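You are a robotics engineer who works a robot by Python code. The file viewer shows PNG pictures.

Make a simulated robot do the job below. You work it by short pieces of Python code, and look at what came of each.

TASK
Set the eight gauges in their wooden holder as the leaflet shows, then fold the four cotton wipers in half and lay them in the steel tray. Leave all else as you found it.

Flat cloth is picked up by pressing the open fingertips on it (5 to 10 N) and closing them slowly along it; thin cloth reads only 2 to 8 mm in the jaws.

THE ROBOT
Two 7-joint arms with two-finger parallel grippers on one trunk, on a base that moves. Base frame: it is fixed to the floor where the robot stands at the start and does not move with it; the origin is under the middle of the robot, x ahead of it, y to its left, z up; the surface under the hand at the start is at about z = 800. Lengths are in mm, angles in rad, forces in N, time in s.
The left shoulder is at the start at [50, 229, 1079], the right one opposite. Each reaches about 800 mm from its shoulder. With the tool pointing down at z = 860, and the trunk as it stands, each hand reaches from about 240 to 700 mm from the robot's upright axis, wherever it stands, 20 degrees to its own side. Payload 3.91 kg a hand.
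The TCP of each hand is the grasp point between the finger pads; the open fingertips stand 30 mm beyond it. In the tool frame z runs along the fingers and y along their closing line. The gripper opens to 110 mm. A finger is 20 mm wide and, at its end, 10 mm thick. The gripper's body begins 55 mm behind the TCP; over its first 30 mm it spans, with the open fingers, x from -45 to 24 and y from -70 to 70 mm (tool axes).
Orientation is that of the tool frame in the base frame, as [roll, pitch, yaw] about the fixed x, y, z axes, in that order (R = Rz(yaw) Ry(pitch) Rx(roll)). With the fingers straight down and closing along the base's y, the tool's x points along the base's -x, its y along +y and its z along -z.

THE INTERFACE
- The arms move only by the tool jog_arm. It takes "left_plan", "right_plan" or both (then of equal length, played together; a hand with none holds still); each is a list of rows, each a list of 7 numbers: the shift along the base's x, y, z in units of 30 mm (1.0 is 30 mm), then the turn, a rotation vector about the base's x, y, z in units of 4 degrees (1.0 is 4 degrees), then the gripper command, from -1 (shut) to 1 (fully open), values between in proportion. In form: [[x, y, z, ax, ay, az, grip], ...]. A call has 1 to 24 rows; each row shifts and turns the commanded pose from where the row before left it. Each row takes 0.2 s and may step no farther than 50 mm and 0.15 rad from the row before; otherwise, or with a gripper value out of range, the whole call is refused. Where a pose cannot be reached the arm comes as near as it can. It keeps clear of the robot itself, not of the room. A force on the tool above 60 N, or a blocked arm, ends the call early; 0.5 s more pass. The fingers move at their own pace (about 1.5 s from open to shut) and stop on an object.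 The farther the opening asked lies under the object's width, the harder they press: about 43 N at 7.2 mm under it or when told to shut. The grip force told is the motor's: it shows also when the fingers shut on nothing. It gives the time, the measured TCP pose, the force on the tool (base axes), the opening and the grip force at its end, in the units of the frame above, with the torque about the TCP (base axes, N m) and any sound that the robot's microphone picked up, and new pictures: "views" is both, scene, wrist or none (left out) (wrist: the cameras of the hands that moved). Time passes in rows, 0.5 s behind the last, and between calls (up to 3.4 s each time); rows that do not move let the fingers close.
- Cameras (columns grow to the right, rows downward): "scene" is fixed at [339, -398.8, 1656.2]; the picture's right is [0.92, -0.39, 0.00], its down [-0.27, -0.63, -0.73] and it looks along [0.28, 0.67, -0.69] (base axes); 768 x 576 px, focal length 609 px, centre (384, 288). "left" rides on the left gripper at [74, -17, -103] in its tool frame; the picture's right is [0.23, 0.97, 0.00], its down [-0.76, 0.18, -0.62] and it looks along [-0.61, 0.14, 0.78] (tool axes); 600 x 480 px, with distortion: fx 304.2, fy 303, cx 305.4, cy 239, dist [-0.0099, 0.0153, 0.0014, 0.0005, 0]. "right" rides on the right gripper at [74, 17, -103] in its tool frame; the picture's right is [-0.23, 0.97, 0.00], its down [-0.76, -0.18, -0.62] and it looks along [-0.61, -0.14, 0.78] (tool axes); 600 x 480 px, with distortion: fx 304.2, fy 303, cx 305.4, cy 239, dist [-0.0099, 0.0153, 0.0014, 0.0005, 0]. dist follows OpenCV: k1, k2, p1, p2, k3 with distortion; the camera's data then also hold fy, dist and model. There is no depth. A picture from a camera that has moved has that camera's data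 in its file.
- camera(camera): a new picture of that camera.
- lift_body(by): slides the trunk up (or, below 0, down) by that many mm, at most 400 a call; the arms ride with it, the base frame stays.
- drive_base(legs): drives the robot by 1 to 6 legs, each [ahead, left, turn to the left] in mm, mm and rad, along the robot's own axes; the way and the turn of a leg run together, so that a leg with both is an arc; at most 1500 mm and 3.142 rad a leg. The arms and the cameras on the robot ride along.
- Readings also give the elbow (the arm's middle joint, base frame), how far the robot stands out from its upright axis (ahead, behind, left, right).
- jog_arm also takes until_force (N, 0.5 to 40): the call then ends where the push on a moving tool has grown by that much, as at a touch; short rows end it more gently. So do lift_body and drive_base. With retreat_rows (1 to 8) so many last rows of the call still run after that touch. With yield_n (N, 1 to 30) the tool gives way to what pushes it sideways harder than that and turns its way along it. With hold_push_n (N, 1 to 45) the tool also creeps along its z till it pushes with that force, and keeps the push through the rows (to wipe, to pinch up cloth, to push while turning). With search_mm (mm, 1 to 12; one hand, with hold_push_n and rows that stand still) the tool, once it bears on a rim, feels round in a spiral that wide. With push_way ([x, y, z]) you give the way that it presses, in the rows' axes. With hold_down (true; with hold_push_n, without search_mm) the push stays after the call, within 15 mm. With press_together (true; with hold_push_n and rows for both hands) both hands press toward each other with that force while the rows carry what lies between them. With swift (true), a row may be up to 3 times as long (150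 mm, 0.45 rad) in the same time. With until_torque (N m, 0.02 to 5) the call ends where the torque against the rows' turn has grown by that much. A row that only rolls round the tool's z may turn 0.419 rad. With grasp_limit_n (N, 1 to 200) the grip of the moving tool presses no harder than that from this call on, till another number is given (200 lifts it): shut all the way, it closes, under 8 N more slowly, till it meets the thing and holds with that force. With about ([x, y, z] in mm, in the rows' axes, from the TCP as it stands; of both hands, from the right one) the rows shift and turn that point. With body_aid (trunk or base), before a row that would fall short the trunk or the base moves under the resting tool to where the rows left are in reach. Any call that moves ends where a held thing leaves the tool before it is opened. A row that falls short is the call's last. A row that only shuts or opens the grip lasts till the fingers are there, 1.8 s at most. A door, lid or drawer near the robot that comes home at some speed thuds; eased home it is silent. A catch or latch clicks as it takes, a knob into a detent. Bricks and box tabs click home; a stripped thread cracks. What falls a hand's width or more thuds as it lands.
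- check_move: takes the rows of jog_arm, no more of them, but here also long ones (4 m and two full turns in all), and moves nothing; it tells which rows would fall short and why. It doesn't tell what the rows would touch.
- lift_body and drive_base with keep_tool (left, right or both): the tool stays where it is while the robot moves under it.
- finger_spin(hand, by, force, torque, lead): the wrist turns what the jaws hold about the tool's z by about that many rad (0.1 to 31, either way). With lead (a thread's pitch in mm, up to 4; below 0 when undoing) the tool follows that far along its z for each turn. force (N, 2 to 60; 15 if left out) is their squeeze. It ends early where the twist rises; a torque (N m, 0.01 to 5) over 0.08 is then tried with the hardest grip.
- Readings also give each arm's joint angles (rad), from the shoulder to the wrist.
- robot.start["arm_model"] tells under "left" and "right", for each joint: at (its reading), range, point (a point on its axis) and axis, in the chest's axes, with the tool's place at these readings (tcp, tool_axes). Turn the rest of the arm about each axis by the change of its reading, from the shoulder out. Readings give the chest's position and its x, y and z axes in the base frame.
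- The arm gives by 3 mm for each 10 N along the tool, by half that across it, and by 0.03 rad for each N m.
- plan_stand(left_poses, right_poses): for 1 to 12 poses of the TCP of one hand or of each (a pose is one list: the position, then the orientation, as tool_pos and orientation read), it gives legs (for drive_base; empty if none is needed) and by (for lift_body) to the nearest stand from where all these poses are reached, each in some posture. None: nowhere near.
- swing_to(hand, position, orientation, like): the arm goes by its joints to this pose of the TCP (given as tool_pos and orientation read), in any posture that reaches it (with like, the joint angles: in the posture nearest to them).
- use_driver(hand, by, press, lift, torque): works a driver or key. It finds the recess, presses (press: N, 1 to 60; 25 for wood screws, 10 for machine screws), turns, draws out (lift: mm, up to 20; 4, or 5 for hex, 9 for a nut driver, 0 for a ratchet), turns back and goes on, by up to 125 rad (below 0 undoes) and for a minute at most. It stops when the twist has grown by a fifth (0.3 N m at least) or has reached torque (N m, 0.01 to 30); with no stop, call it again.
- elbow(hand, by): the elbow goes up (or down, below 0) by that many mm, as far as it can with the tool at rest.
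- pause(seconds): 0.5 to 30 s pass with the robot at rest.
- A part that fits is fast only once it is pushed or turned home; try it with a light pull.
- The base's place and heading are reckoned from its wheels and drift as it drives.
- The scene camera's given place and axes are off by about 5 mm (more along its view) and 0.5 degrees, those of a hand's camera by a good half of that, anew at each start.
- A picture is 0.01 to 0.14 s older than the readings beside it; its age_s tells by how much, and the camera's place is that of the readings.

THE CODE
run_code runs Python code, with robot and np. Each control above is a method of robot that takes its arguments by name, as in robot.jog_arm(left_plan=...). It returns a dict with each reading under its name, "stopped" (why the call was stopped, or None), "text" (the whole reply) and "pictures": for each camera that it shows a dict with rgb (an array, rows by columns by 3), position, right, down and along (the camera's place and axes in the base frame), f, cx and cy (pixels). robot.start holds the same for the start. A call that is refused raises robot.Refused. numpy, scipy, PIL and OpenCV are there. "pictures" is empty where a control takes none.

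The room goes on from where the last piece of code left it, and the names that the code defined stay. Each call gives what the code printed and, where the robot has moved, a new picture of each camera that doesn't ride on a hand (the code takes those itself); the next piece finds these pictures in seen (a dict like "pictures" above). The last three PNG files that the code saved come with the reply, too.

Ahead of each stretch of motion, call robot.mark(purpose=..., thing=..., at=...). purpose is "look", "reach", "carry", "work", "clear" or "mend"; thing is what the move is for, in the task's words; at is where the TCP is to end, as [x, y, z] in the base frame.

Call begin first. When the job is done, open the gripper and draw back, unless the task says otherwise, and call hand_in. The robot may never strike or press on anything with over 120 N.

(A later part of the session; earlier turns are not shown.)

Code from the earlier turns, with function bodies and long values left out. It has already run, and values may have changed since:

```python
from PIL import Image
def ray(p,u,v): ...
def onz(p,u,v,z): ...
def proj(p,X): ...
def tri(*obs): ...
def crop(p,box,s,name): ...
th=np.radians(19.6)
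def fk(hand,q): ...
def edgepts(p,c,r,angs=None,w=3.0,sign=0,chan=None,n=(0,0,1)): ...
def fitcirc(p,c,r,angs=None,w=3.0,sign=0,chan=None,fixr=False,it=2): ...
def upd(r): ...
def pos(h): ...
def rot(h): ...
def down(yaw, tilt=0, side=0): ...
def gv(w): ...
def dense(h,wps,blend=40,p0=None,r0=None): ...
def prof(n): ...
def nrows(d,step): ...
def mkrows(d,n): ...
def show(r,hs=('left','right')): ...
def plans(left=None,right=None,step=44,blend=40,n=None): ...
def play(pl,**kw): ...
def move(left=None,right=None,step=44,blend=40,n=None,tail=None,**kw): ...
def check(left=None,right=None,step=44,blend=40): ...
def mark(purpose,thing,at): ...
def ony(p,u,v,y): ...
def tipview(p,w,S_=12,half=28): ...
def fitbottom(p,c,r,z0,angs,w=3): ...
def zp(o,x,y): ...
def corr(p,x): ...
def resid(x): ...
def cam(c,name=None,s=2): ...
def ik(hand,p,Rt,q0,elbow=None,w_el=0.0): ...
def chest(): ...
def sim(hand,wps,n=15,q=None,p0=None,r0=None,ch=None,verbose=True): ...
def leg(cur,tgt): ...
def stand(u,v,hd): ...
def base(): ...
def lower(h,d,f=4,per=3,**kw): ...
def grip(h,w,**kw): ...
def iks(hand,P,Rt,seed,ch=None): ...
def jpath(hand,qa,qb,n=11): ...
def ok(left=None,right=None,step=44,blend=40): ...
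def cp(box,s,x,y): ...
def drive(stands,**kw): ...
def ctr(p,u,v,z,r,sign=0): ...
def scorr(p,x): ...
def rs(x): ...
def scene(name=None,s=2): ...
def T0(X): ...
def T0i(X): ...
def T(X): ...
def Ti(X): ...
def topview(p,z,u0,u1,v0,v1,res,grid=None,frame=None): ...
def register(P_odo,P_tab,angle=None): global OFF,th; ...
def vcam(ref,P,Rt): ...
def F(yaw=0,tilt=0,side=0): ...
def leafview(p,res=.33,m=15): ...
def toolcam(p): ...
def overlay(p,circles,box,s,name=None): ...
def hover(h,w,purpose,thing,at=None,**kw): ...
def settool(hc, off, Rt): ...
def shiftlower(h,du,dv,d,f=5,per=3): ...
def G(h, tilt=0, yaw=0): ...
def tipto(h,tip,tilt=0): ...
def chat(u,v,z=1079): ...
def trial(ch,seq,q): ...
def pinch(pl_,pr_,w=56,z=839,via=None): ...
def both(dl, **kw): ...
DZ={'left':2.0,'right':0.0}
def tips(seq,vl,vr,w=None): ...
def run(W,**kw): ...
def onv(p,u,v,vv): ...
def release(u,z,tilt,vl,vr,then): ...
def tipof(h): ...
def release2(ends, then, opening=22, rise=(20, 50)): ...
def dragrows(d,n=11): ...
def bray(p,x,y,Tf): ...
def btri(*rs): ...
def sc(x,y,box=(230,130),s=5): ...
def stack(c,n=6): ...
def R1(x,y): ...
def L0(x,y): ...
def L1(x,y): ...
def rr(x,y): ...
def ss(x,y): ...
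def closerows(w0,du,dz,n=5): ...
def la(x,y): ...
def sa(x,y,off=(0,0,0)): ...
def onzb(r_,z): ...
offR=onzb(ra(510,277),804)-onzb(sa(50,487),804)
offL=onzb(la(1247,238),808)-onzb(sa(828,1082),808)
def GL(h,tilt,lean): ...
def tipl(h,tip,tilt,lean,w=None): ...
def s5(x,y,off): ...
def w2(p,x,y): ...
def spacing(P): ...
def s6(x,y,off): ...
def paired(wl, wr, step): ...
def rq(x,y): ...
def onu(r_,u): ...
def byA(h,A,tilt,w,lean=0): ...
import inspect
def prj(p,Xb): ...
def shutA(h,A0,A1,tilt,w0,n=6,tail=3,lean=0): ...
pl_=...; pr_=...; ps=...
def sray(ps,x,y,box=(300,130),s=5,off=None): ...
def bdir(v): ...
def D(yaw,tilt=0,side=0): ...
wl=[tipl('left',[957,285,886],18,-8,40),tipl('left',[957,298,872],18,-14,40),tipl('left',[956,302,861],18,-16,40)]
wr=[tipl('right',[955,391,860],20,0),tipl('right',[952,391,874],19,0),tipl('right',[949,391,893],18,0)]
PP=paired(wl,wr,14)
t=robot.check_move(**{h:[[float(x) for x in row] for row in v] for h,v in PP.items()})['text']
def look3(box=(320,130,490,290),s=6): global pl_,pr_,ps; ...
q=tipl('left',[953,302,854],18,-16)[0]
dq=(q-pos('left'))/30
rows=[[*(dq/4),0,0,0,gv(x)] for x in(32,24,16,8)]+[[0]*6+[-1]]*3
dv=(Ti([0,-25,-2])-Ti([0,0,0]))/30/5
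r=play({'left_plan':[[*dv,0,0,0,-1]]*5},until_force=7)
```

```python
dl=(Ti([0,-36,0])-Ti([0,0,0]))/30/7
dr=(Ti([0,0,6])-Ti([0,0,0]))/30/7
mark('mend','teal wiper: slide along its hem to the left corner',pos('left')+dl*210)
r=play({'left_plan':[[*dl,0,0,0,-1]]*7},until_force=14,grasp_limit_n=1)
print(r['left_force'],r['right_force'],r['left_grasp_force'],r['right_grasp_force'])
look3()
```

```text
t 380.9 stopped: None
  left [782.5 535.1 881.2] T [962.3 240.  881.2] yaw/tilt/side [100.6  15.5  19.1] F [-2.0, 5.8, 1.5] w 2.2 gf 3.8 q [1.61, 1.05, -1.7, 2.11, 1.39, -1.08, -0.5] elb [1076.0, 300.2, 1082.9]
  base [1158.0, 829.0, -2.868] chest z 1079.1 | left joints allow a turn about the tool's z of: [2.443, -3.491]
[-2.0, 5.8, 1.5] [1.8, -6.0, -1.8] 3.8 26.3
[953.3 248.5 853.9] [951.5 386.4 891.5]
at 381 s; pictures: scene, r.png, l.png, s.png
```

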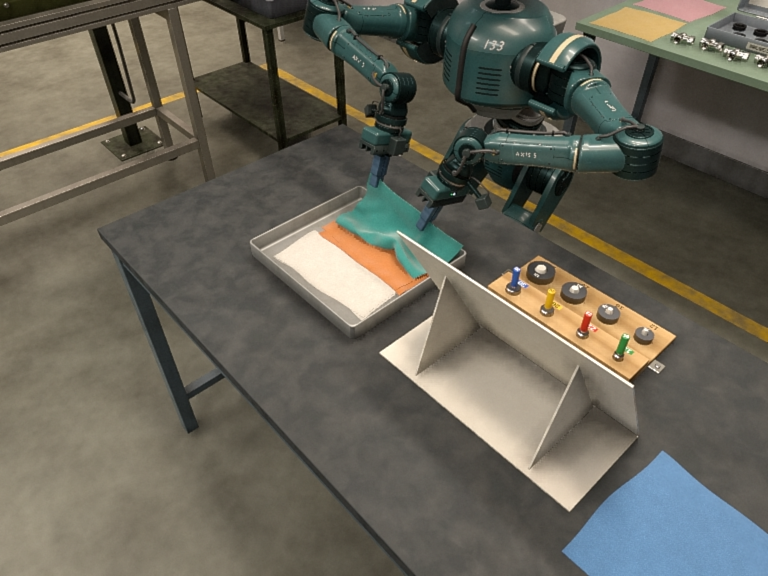

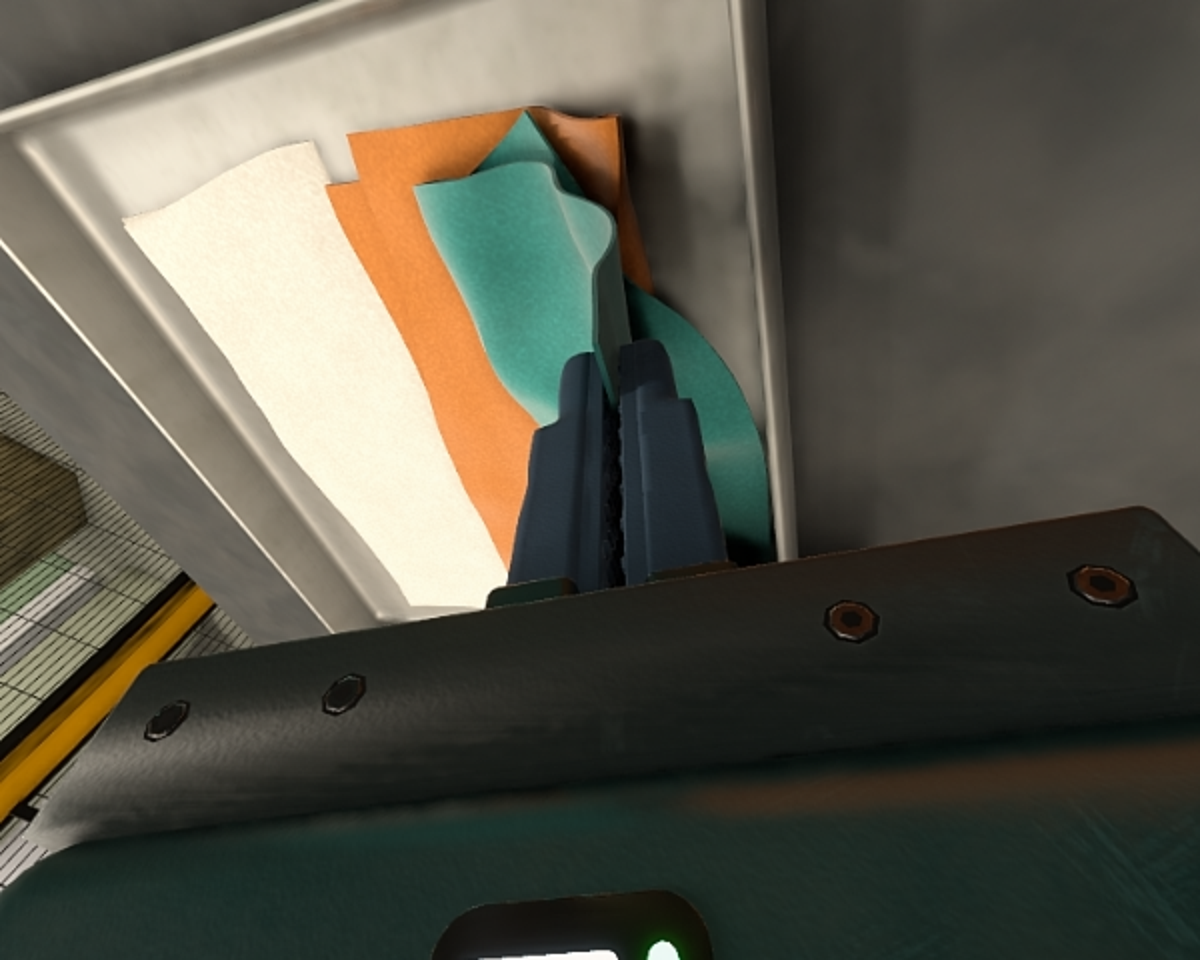

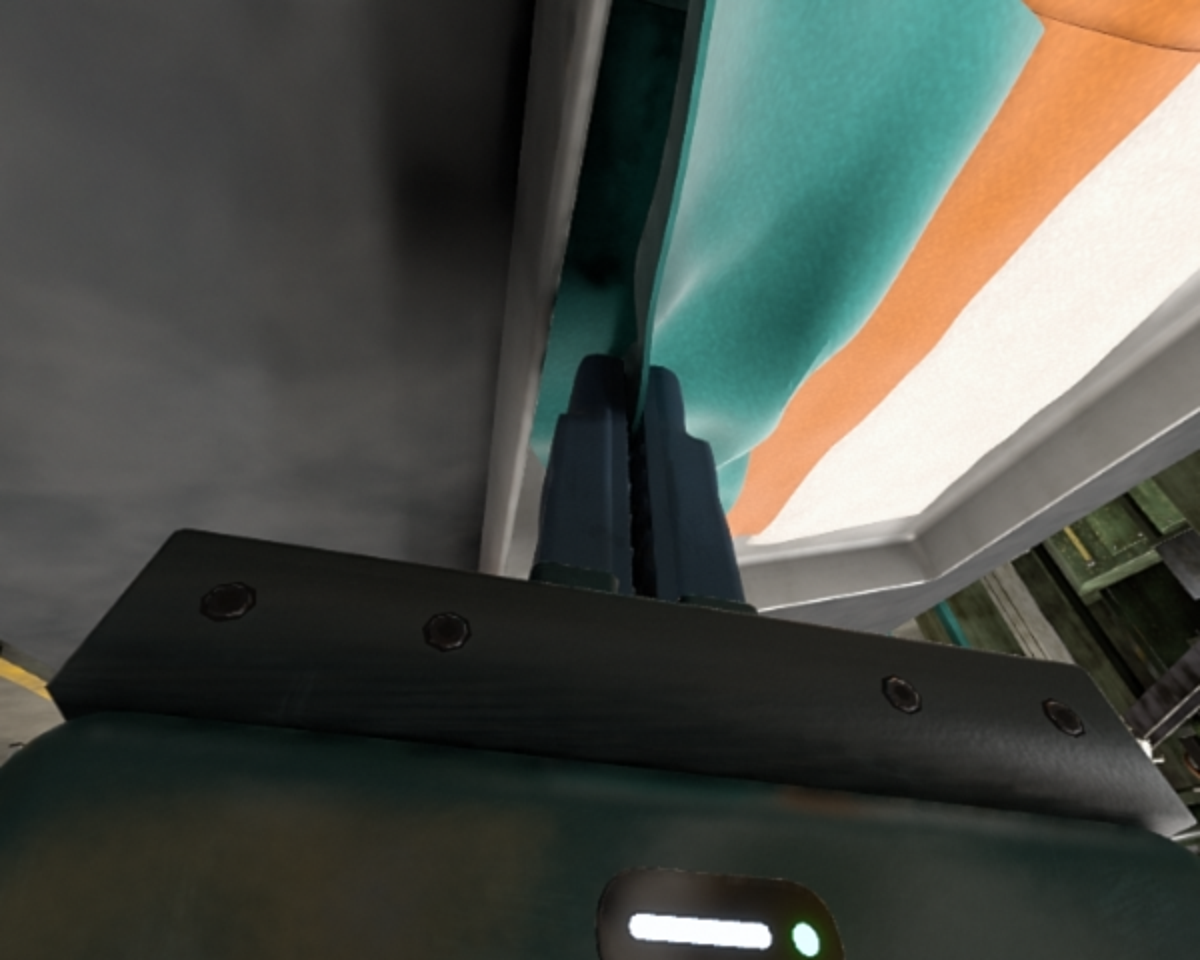

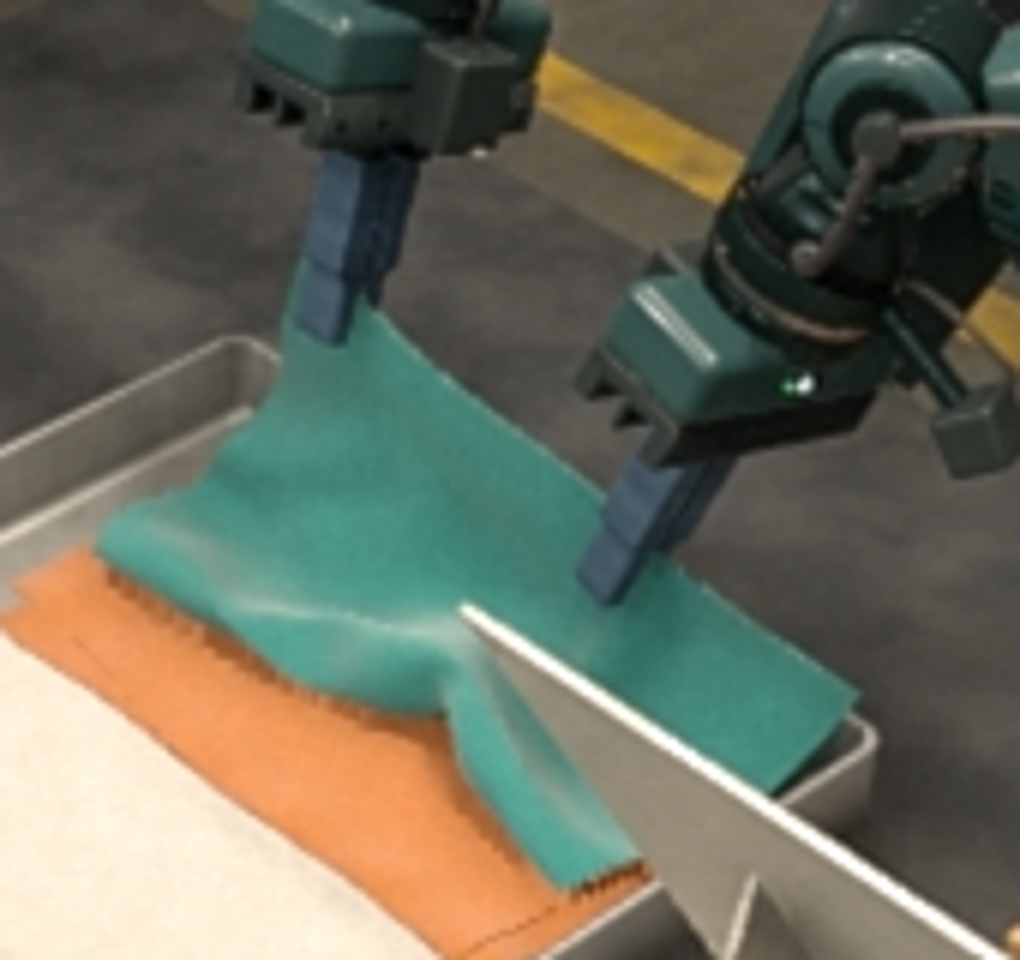

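```python
c_=sray(ps,860,695,(320,130),6,offL);print([onu(c_,u) for u in(955,960,965)], onu(sray(ps,668,556,(320,130),6,offL),962))
dl=(Ti([0,-70,0])-Ti([0,0,0]))/30/14
mark('mend','teal wiper: slide along its hem to the left corner',pos('left')+dl*420)
r=play({'left_plan':[[*dl,0,0,0,-1]]*14},until_force=9)
print(r['left_force'],r['right_force'],r['left_grasp_force'],r['right_grasp_force'])
look3()
```

```text
[array([955., 132., 870.]), array([960., 136., 865.]), array([965., 140., 860.])] [962. 231. 871.]
t 384.5 stopped: None
  left [801.3 468.7 879.8] T [962.1 171.  879.8] yaw/tilt/side [100.5  15.5  19.1] F [-1.7, 5.7, 1.3] w 2.2 gf 4.3 q [1.59, 1.24, -1.68, 2.08, 1.48, -1.06, -0.75] elb [1132.9, 287.9, 1079.1]
  base [1158.0, 829.0, -2.868] chest z 1079.1 | left joints allow a turn about the tool's z of: [2.269, -3.665]
[-1.7, 5.7, 1.3] [1.8, -6.2, -1.3] 4.3 26.0
[953.  179.5 852.5] [951.3 386.3 891.7]
at 385 s; pictures: scene, r.png, l.png, s.png
```

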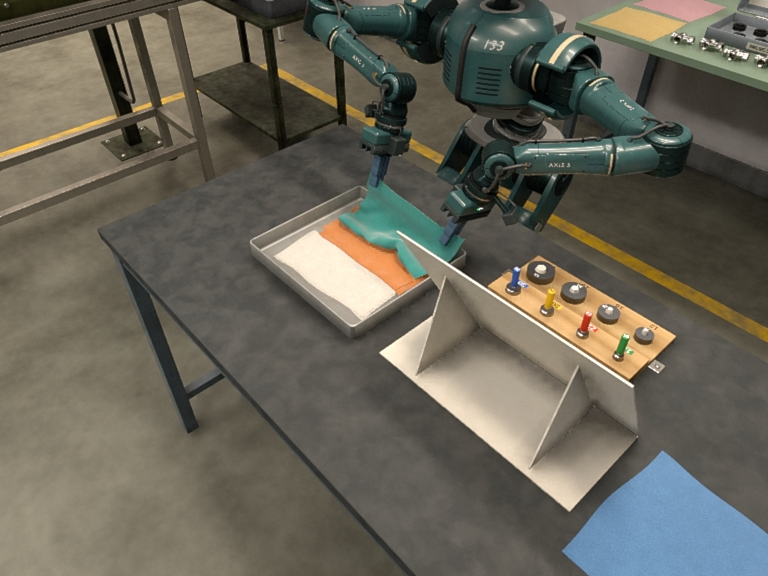

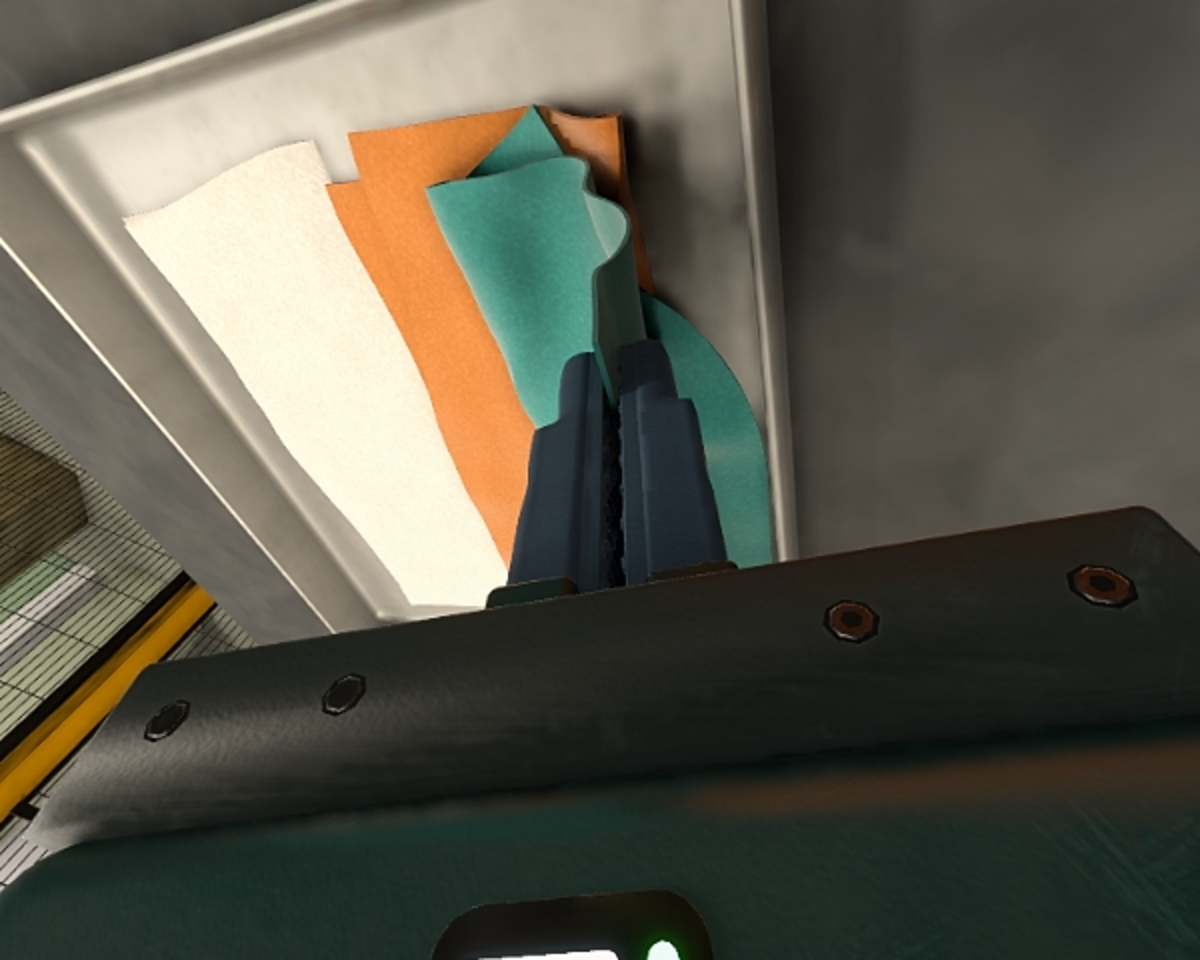

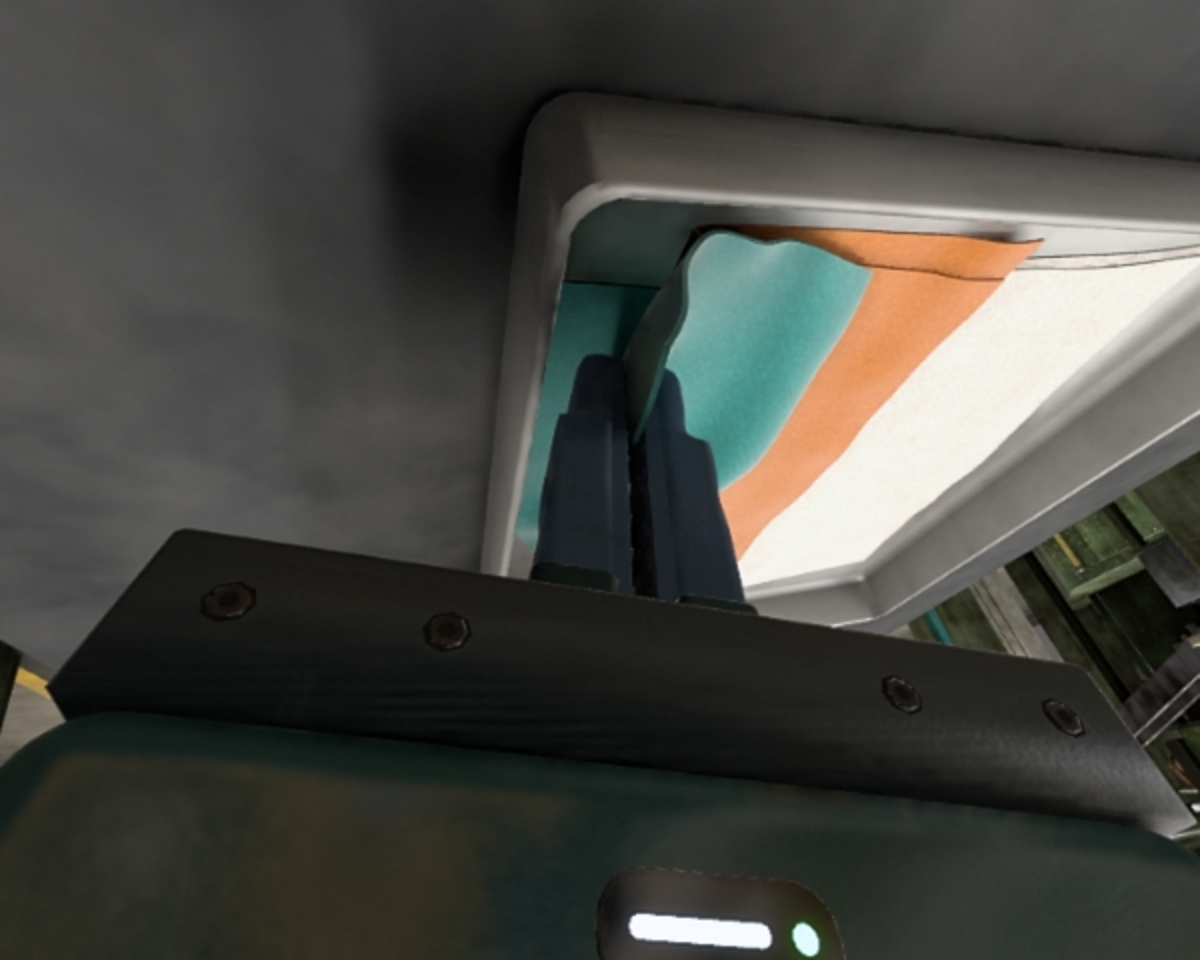

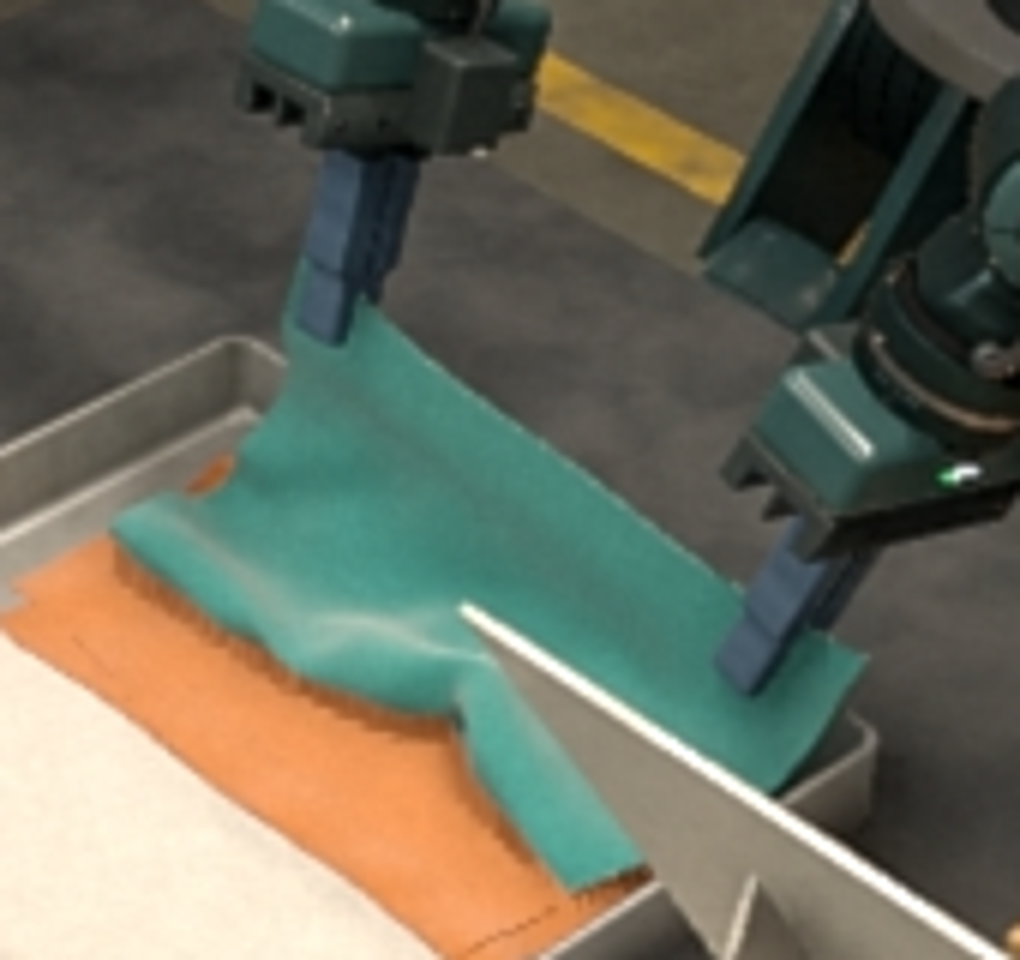

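```python
wl=[tipl('left',[950,188,890],16,-11),tipl('left',[935,202,960],10,-8),tipl('left',[940,206,1020],8,-8),tipl('left',[950,206,1062],8,-8)]
wr=[tipl('right',[950,393.5,907],16,-5),tipl('right',[935,408,970],10,-8),tipl('right',[940,412,1030],8,-8),tipl('right',[950,412,1072],8,-8)]
PP=paired(wl,wr,22)
print(spacing(PP),np.linalg.norm(pos('left')+rot('left').apply([0,0,22])-pos('right')-rot('right').apply([0,0,22])))
for h in PP: PP[h]=[[0]*6+[-1]]*2+PP[h]
t=robot.check_move(**{h:[[float(x) for x in row] for row in v] for h,v in PP.items()})['text'];print(t)
mark('mend','teal wiper: lift it by its hem so it hangs flat',wr[-1][0])
if 'every row' in t:
    r=play(PP,grasp_limit_n=30);look3((280,50,500,310),4.5)
```

```text
[211. 209. 208. 208. 208. 208. 208. 208. 208. 208. 208.] 212.88931130368658
every row is in reach
t 387.7 stopped: None
  left [ 786.2  494.4 1091.4] T [ 954.7  199.9 1091.4] yaw/tilt/side [105.1   7.6   7.8] F [-0.7, 2.6, 0.2] w 1.9 gf 24.9 q [2.0, 0.9, -1.5, 1.74, 1.9, -1.73, -0.66] elb [1052.0, 323.9, 1169.1]
  right [ 725.   703.9 1101.9] T [ 953.7  418.1 1101.9] yaw/tilt/side [-73.    7.7  -8.1] F [0.8, -3.1, -0.6] w 1.9 gf 26.4 q [2.02, 0.28, -1.5, 1.48, 1.91, -1.62, -0.32] elb [769.2, 1025.8, 1213.8]
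  base [1158.0, 829.0, -2.868] chest z 1079.6 | left joints allow a turn about the tool's z of: [2.269, -4.014] / right joints allow a turn about the tool's z of: [3.84, -2.618]
[ 950.6  203.9 1061.9] [ 949.5  414.1 1072.5]
at 389 s; pictures: scene, r.png, l.png, s.png
```

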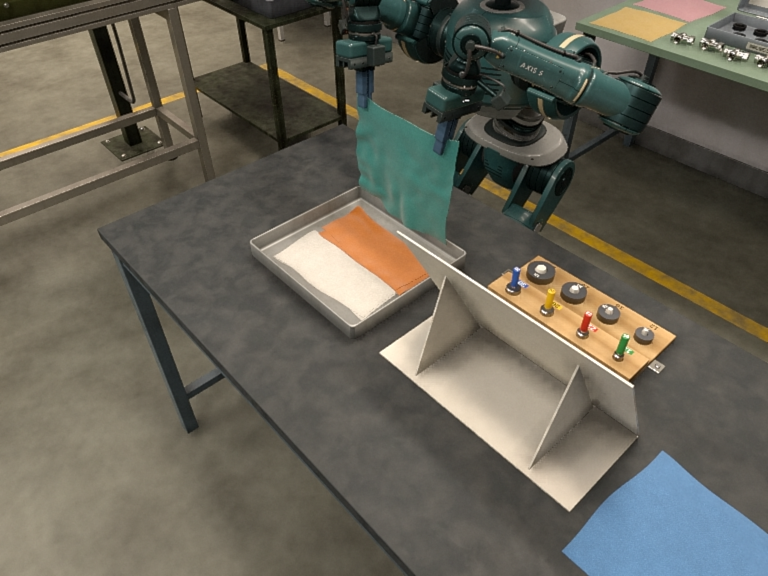

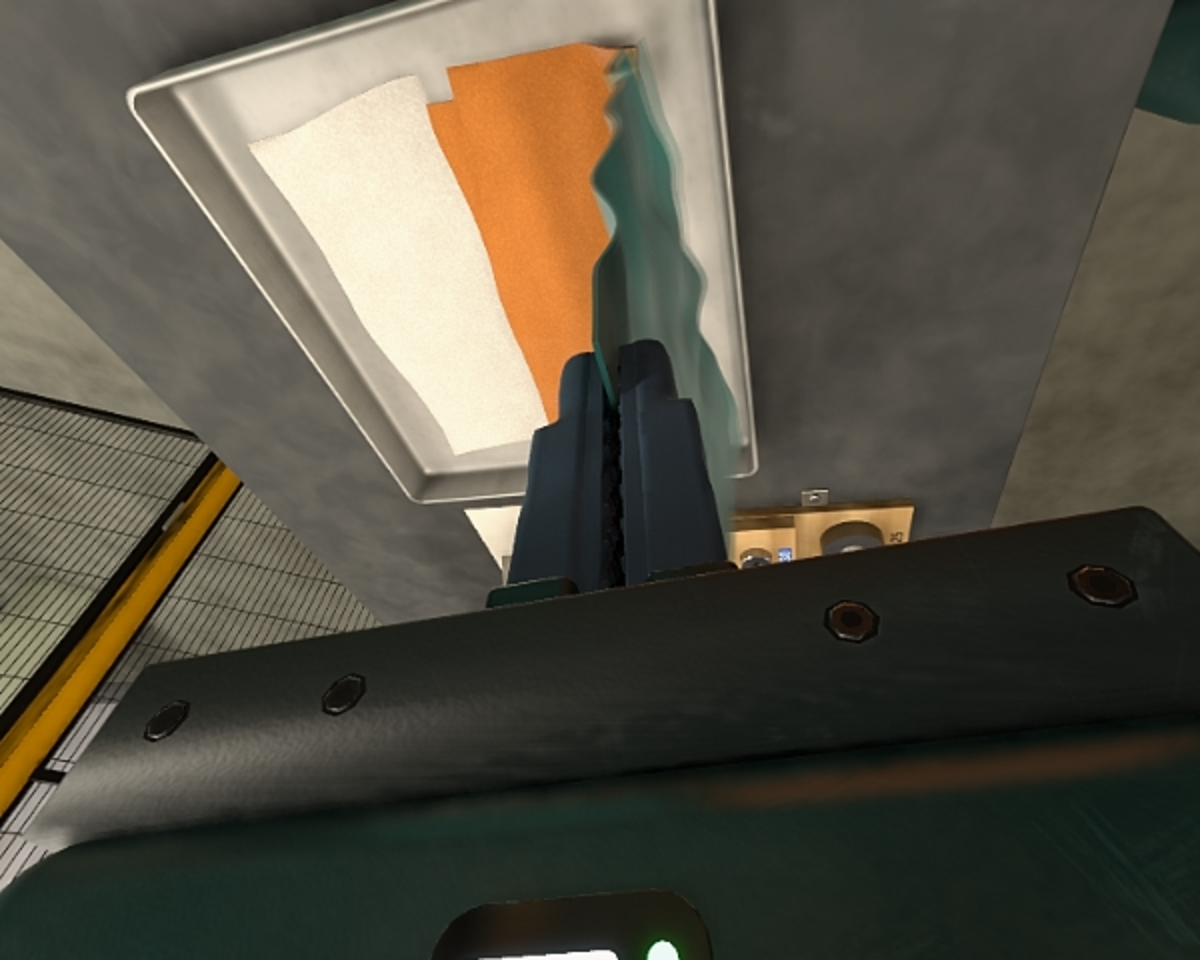

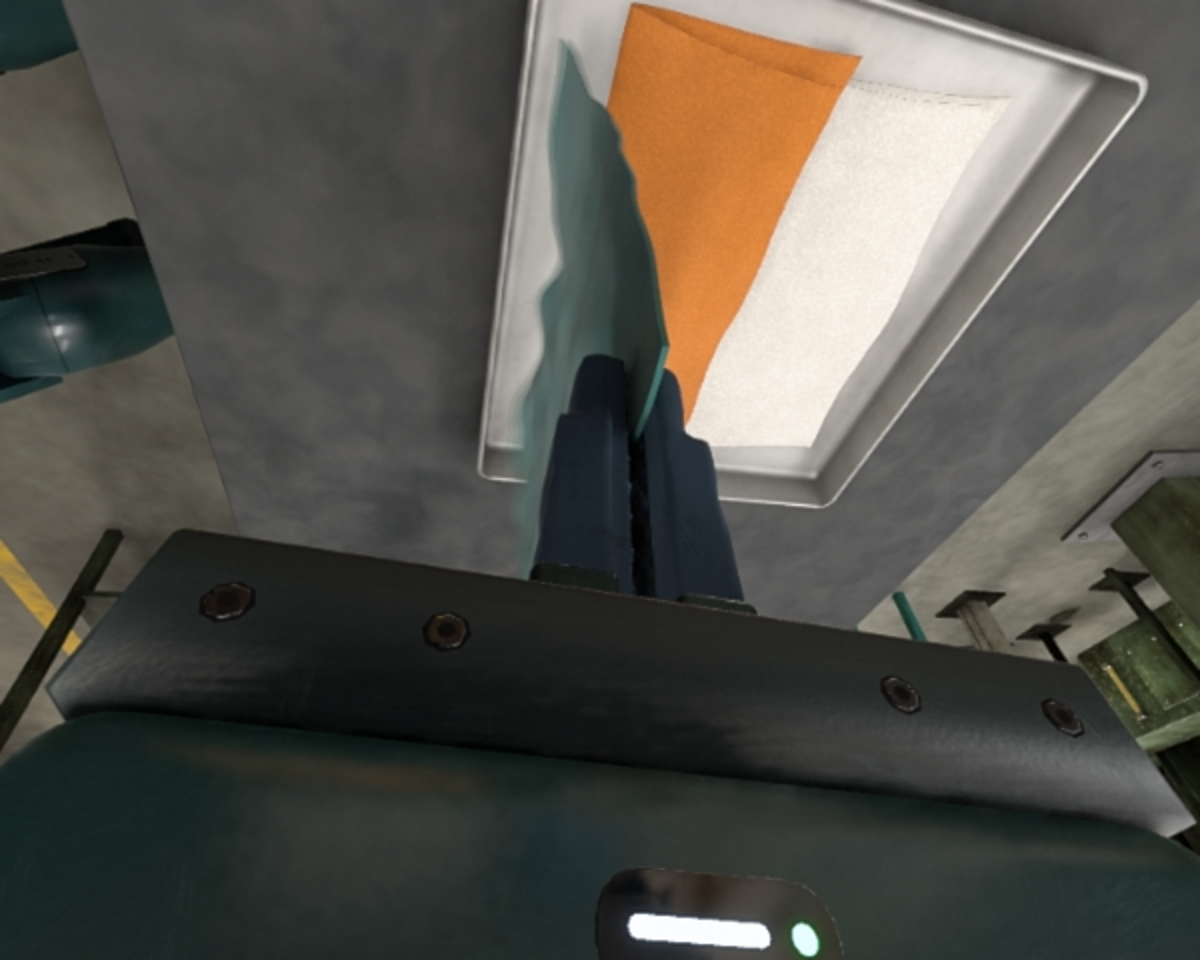

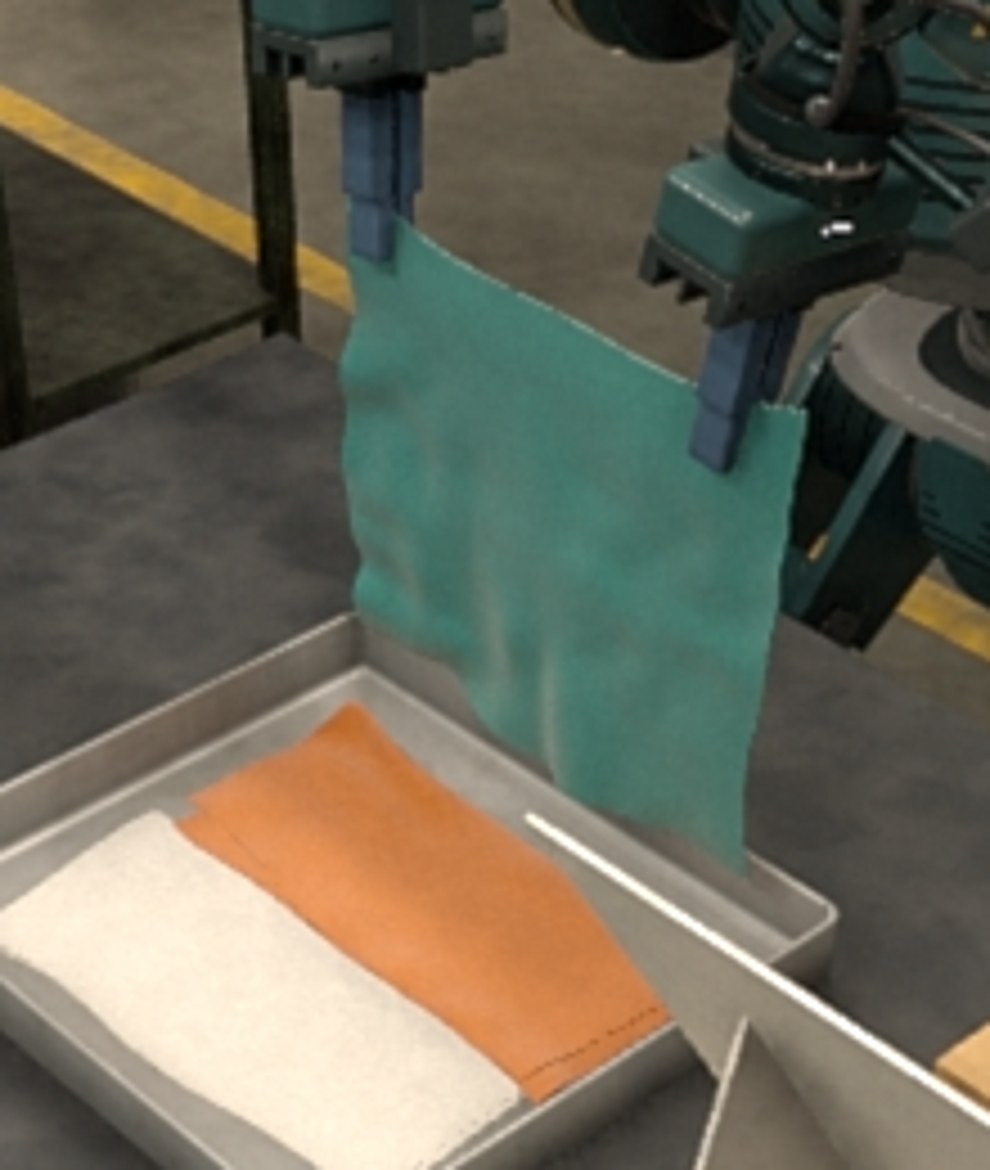

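```python
for k in range(3): _=cam('right')
look3((280,50,500,310),4.5)
```

```text
[ 950.6  203.9 1061.9] [ 949.5  414.1 1072.5]
at 391 s; pictures: r.png, l.png, s.png
```

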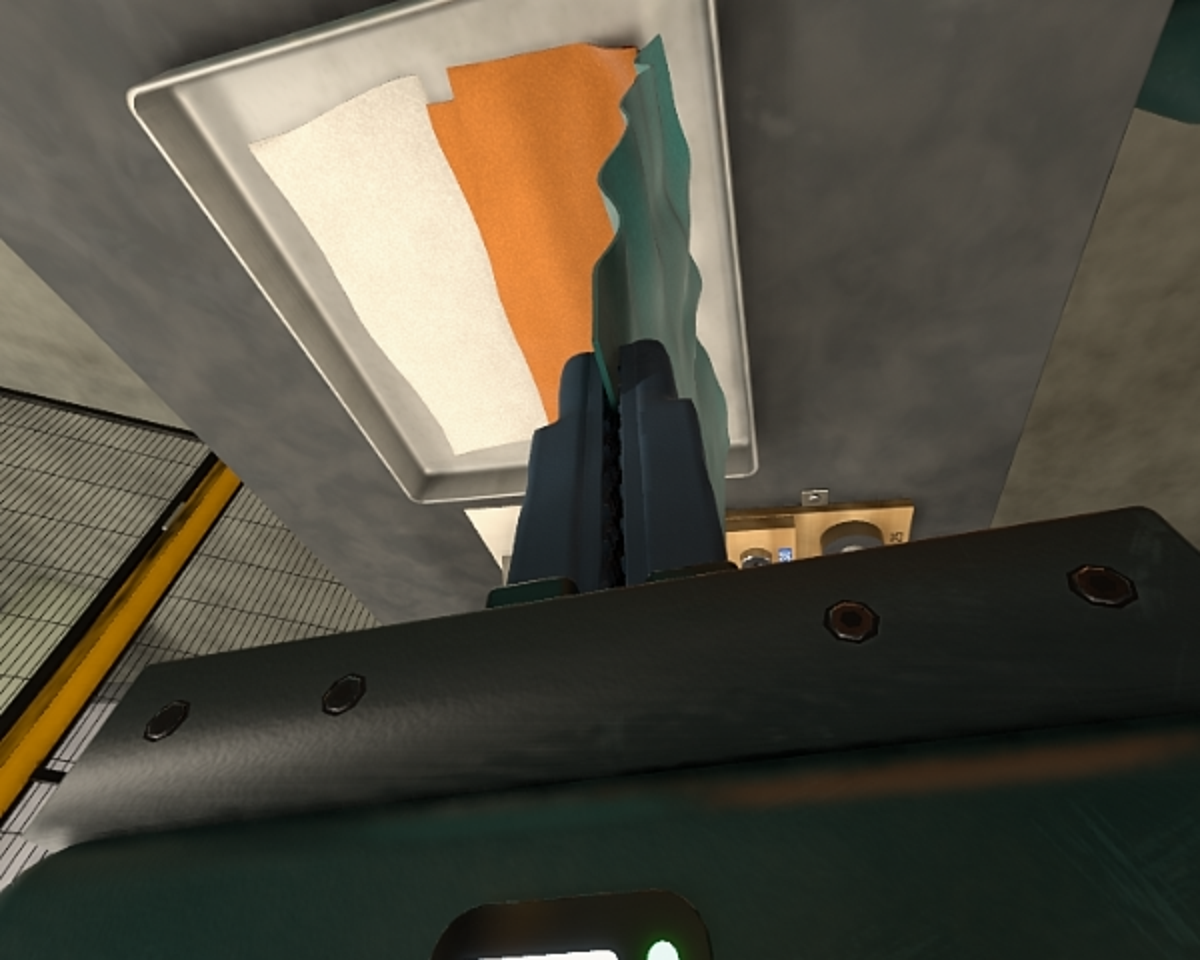

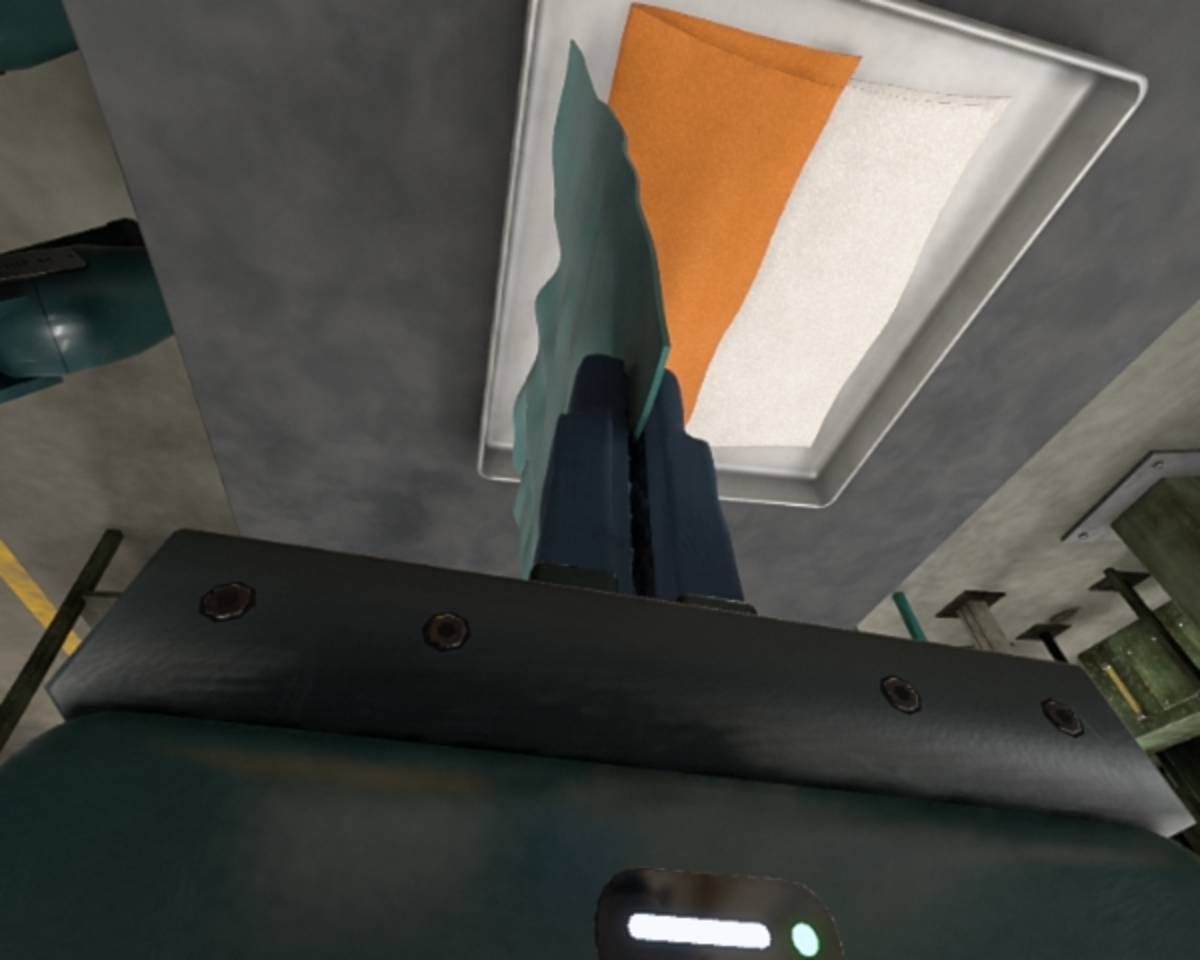

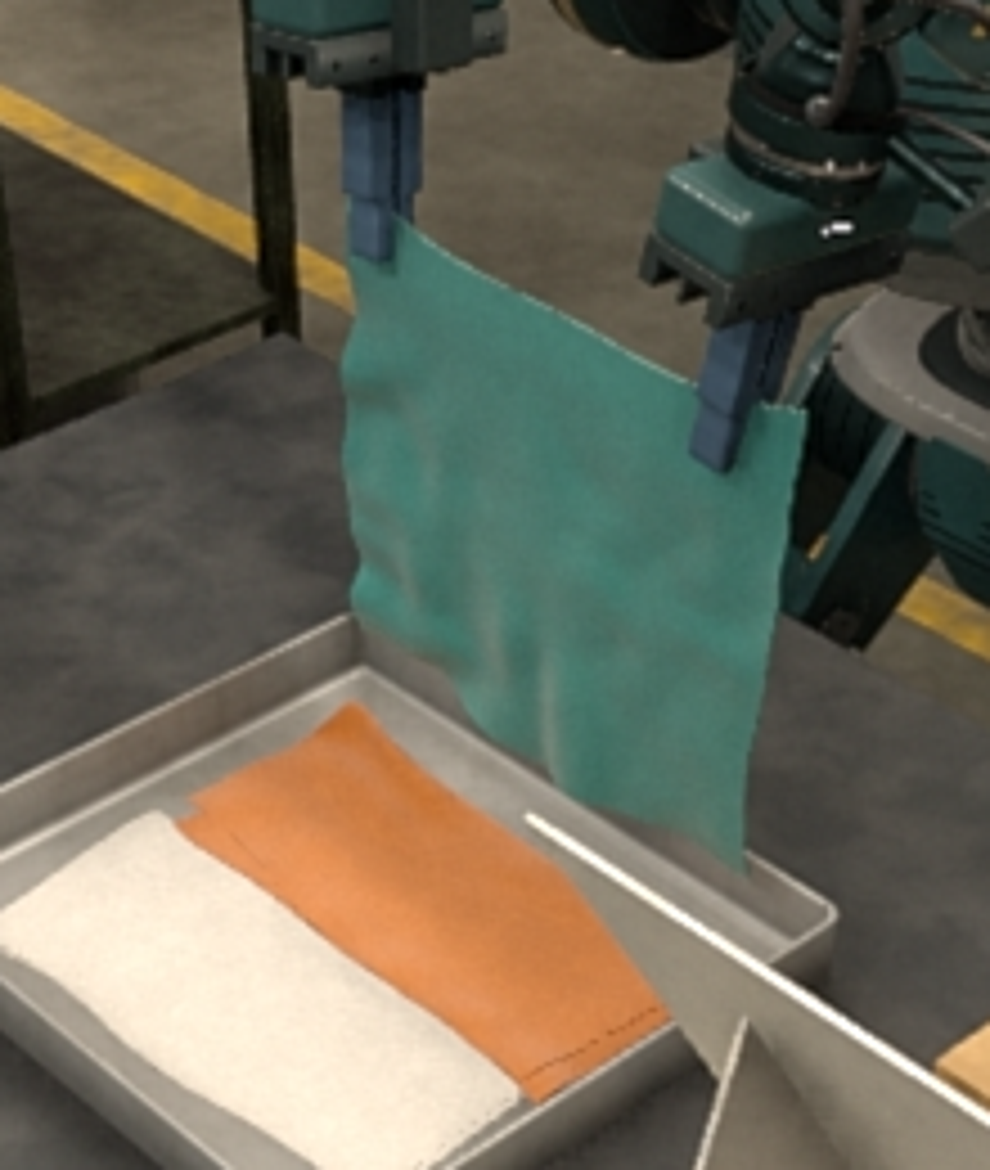

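```python
B_=((280,50),4.5)
print('LB',btri(sray(ps,747,877,*B_,offL),w2(pl_,572,40)))
print('RB',btri(sray(ps,352,607,*B_,offR),w2(pr_,660,35)))
print('LT',btri(sray(ps,807,410,*B_,offL),w2(pl_,667,347)))
print('RT',btri(sray(ps,347,196,*B_,offR),w2(pr_,597,345)))
print('orange L',[onzb(w2(pl_,*q),810).round(0) for q in((632,5),(861,57),(845,82),(610,100))])
print('orange R',[onzb(w2(pr_,*q),812).round(0) for q in((636,47),(580,43),(447,68),(428,104))])
print('white',[onzb(w2(pr_,*q),807).round(0) for q in((250,145),(413,76))],[onzb(w2(pl_,*q),809).round(0) for q in((1010,98),)])
print('tray',[onzb(w2(pr_,*q),843).round(0) for q in((135,95),(711,5))],[onzb(w2(pl_,*q),845).round(0) for q in((1140,80),(532,5))])
```

```text
LB (array([955.9, 178. , 844.2]), [1.2, 1.2])
RB (array([950.6, 443.2, 866.4]), [3.3, 3.3])
LT (array([ 955.2,  168.8, 1093.3]), [0.1, 0.1])
RT (array([ 951.3,  439.9, 1091. ]), [1.7, 1.7])
orange L [array([927., 164., 810.]), array([802., 159., 810.]), array([805., 171., 810.]), array([929., 205., 810.])]
orange R [array([935., 428., 812.]), array([907., 436., 812.]), array([833., 441., 812.]), array([815., 427., 812.])]
white [array([691., 428., 807.]), array([811., 440., 807.])] [array([706., 160., 809.])]
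tray [array([672., 469., 843.]), array([975., 443., 843.])] [array([671., 135., 845.]), array([976., 168., 845.])]
at 391 s; pictures: none, as the robot has not moved
```

```python
seq=[(950,1042,8),(941,1034,7),(920,1026,6),(893,1015,5),(864,994,5),(825,955,6),(797,924,9),(786,910,13)]
wl=[tipl('left',[u,203.5,z],t_,-6.5) for u,z,t_ in seq]
wr=[tipl('right',[u,411.8,z+4],t_,-9.5) for u,z,t_ in seq]
PP=paired(wl,wr,14);print(spacing(PP),np.linalg.norm(pos('left')+rot('left').apply([0,0,22])-pos('right')-rot('right').apply([0,0,22])))
t=robot.check_move(**{h:[[float(x) for x in row] for row in v] for h,v in PP.items()})['text'];print(t)
mark('work','teal wiper: lay its lower half in the tray',wr[-1][0])
if 'every row' in t:
    r=play(PP);look3((250,90,490,340),4.5)
```

```text
[212. 211. 211. 211. 211. 211. 211. 211. 211. 211. 211. 211. 211. 211.
 211. 211. 211. 211. 211.] 212.61576017991948
every row is in reach
t 394.8 stopped: None
  left [629.8 449.7 938.7] T [792.  200.1 938.7] yaw/tilt/side [104.6   6.5  12.9] F [-0.7, 2.7, 0.2] w 1.9 gf 24.5 q [1.69, 0.64, -1.63, 1.23, 1.63, -1.36, -0.98] elb [967.2, 363.9, 1109.0]
  right [570.6 657.5 941.6] T [792.5 416.2 941.6] yaw/tilt/side [-71.7   8.9 -12.8] F [0.6, -3.2, -0.1] w 1.9 gf 25.5 q [1.7, 0.08, -1.66, 0.93, 1.66, -1.32, -0.74] elb [750.1, 958.8, 1117.1]
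  base [1158.0, 829.0, -2.868] chest z 1079.5 | left joints allow a turn about the tool's z of: [1.92, -4.014] / right joints allow a turn about the tool's z of: [3.665, -2.269]
[785.4 203.6 909.6] [786.  411.4 912.7]
at 395 s; pictures: scene, r.png, l.png, s.png
```

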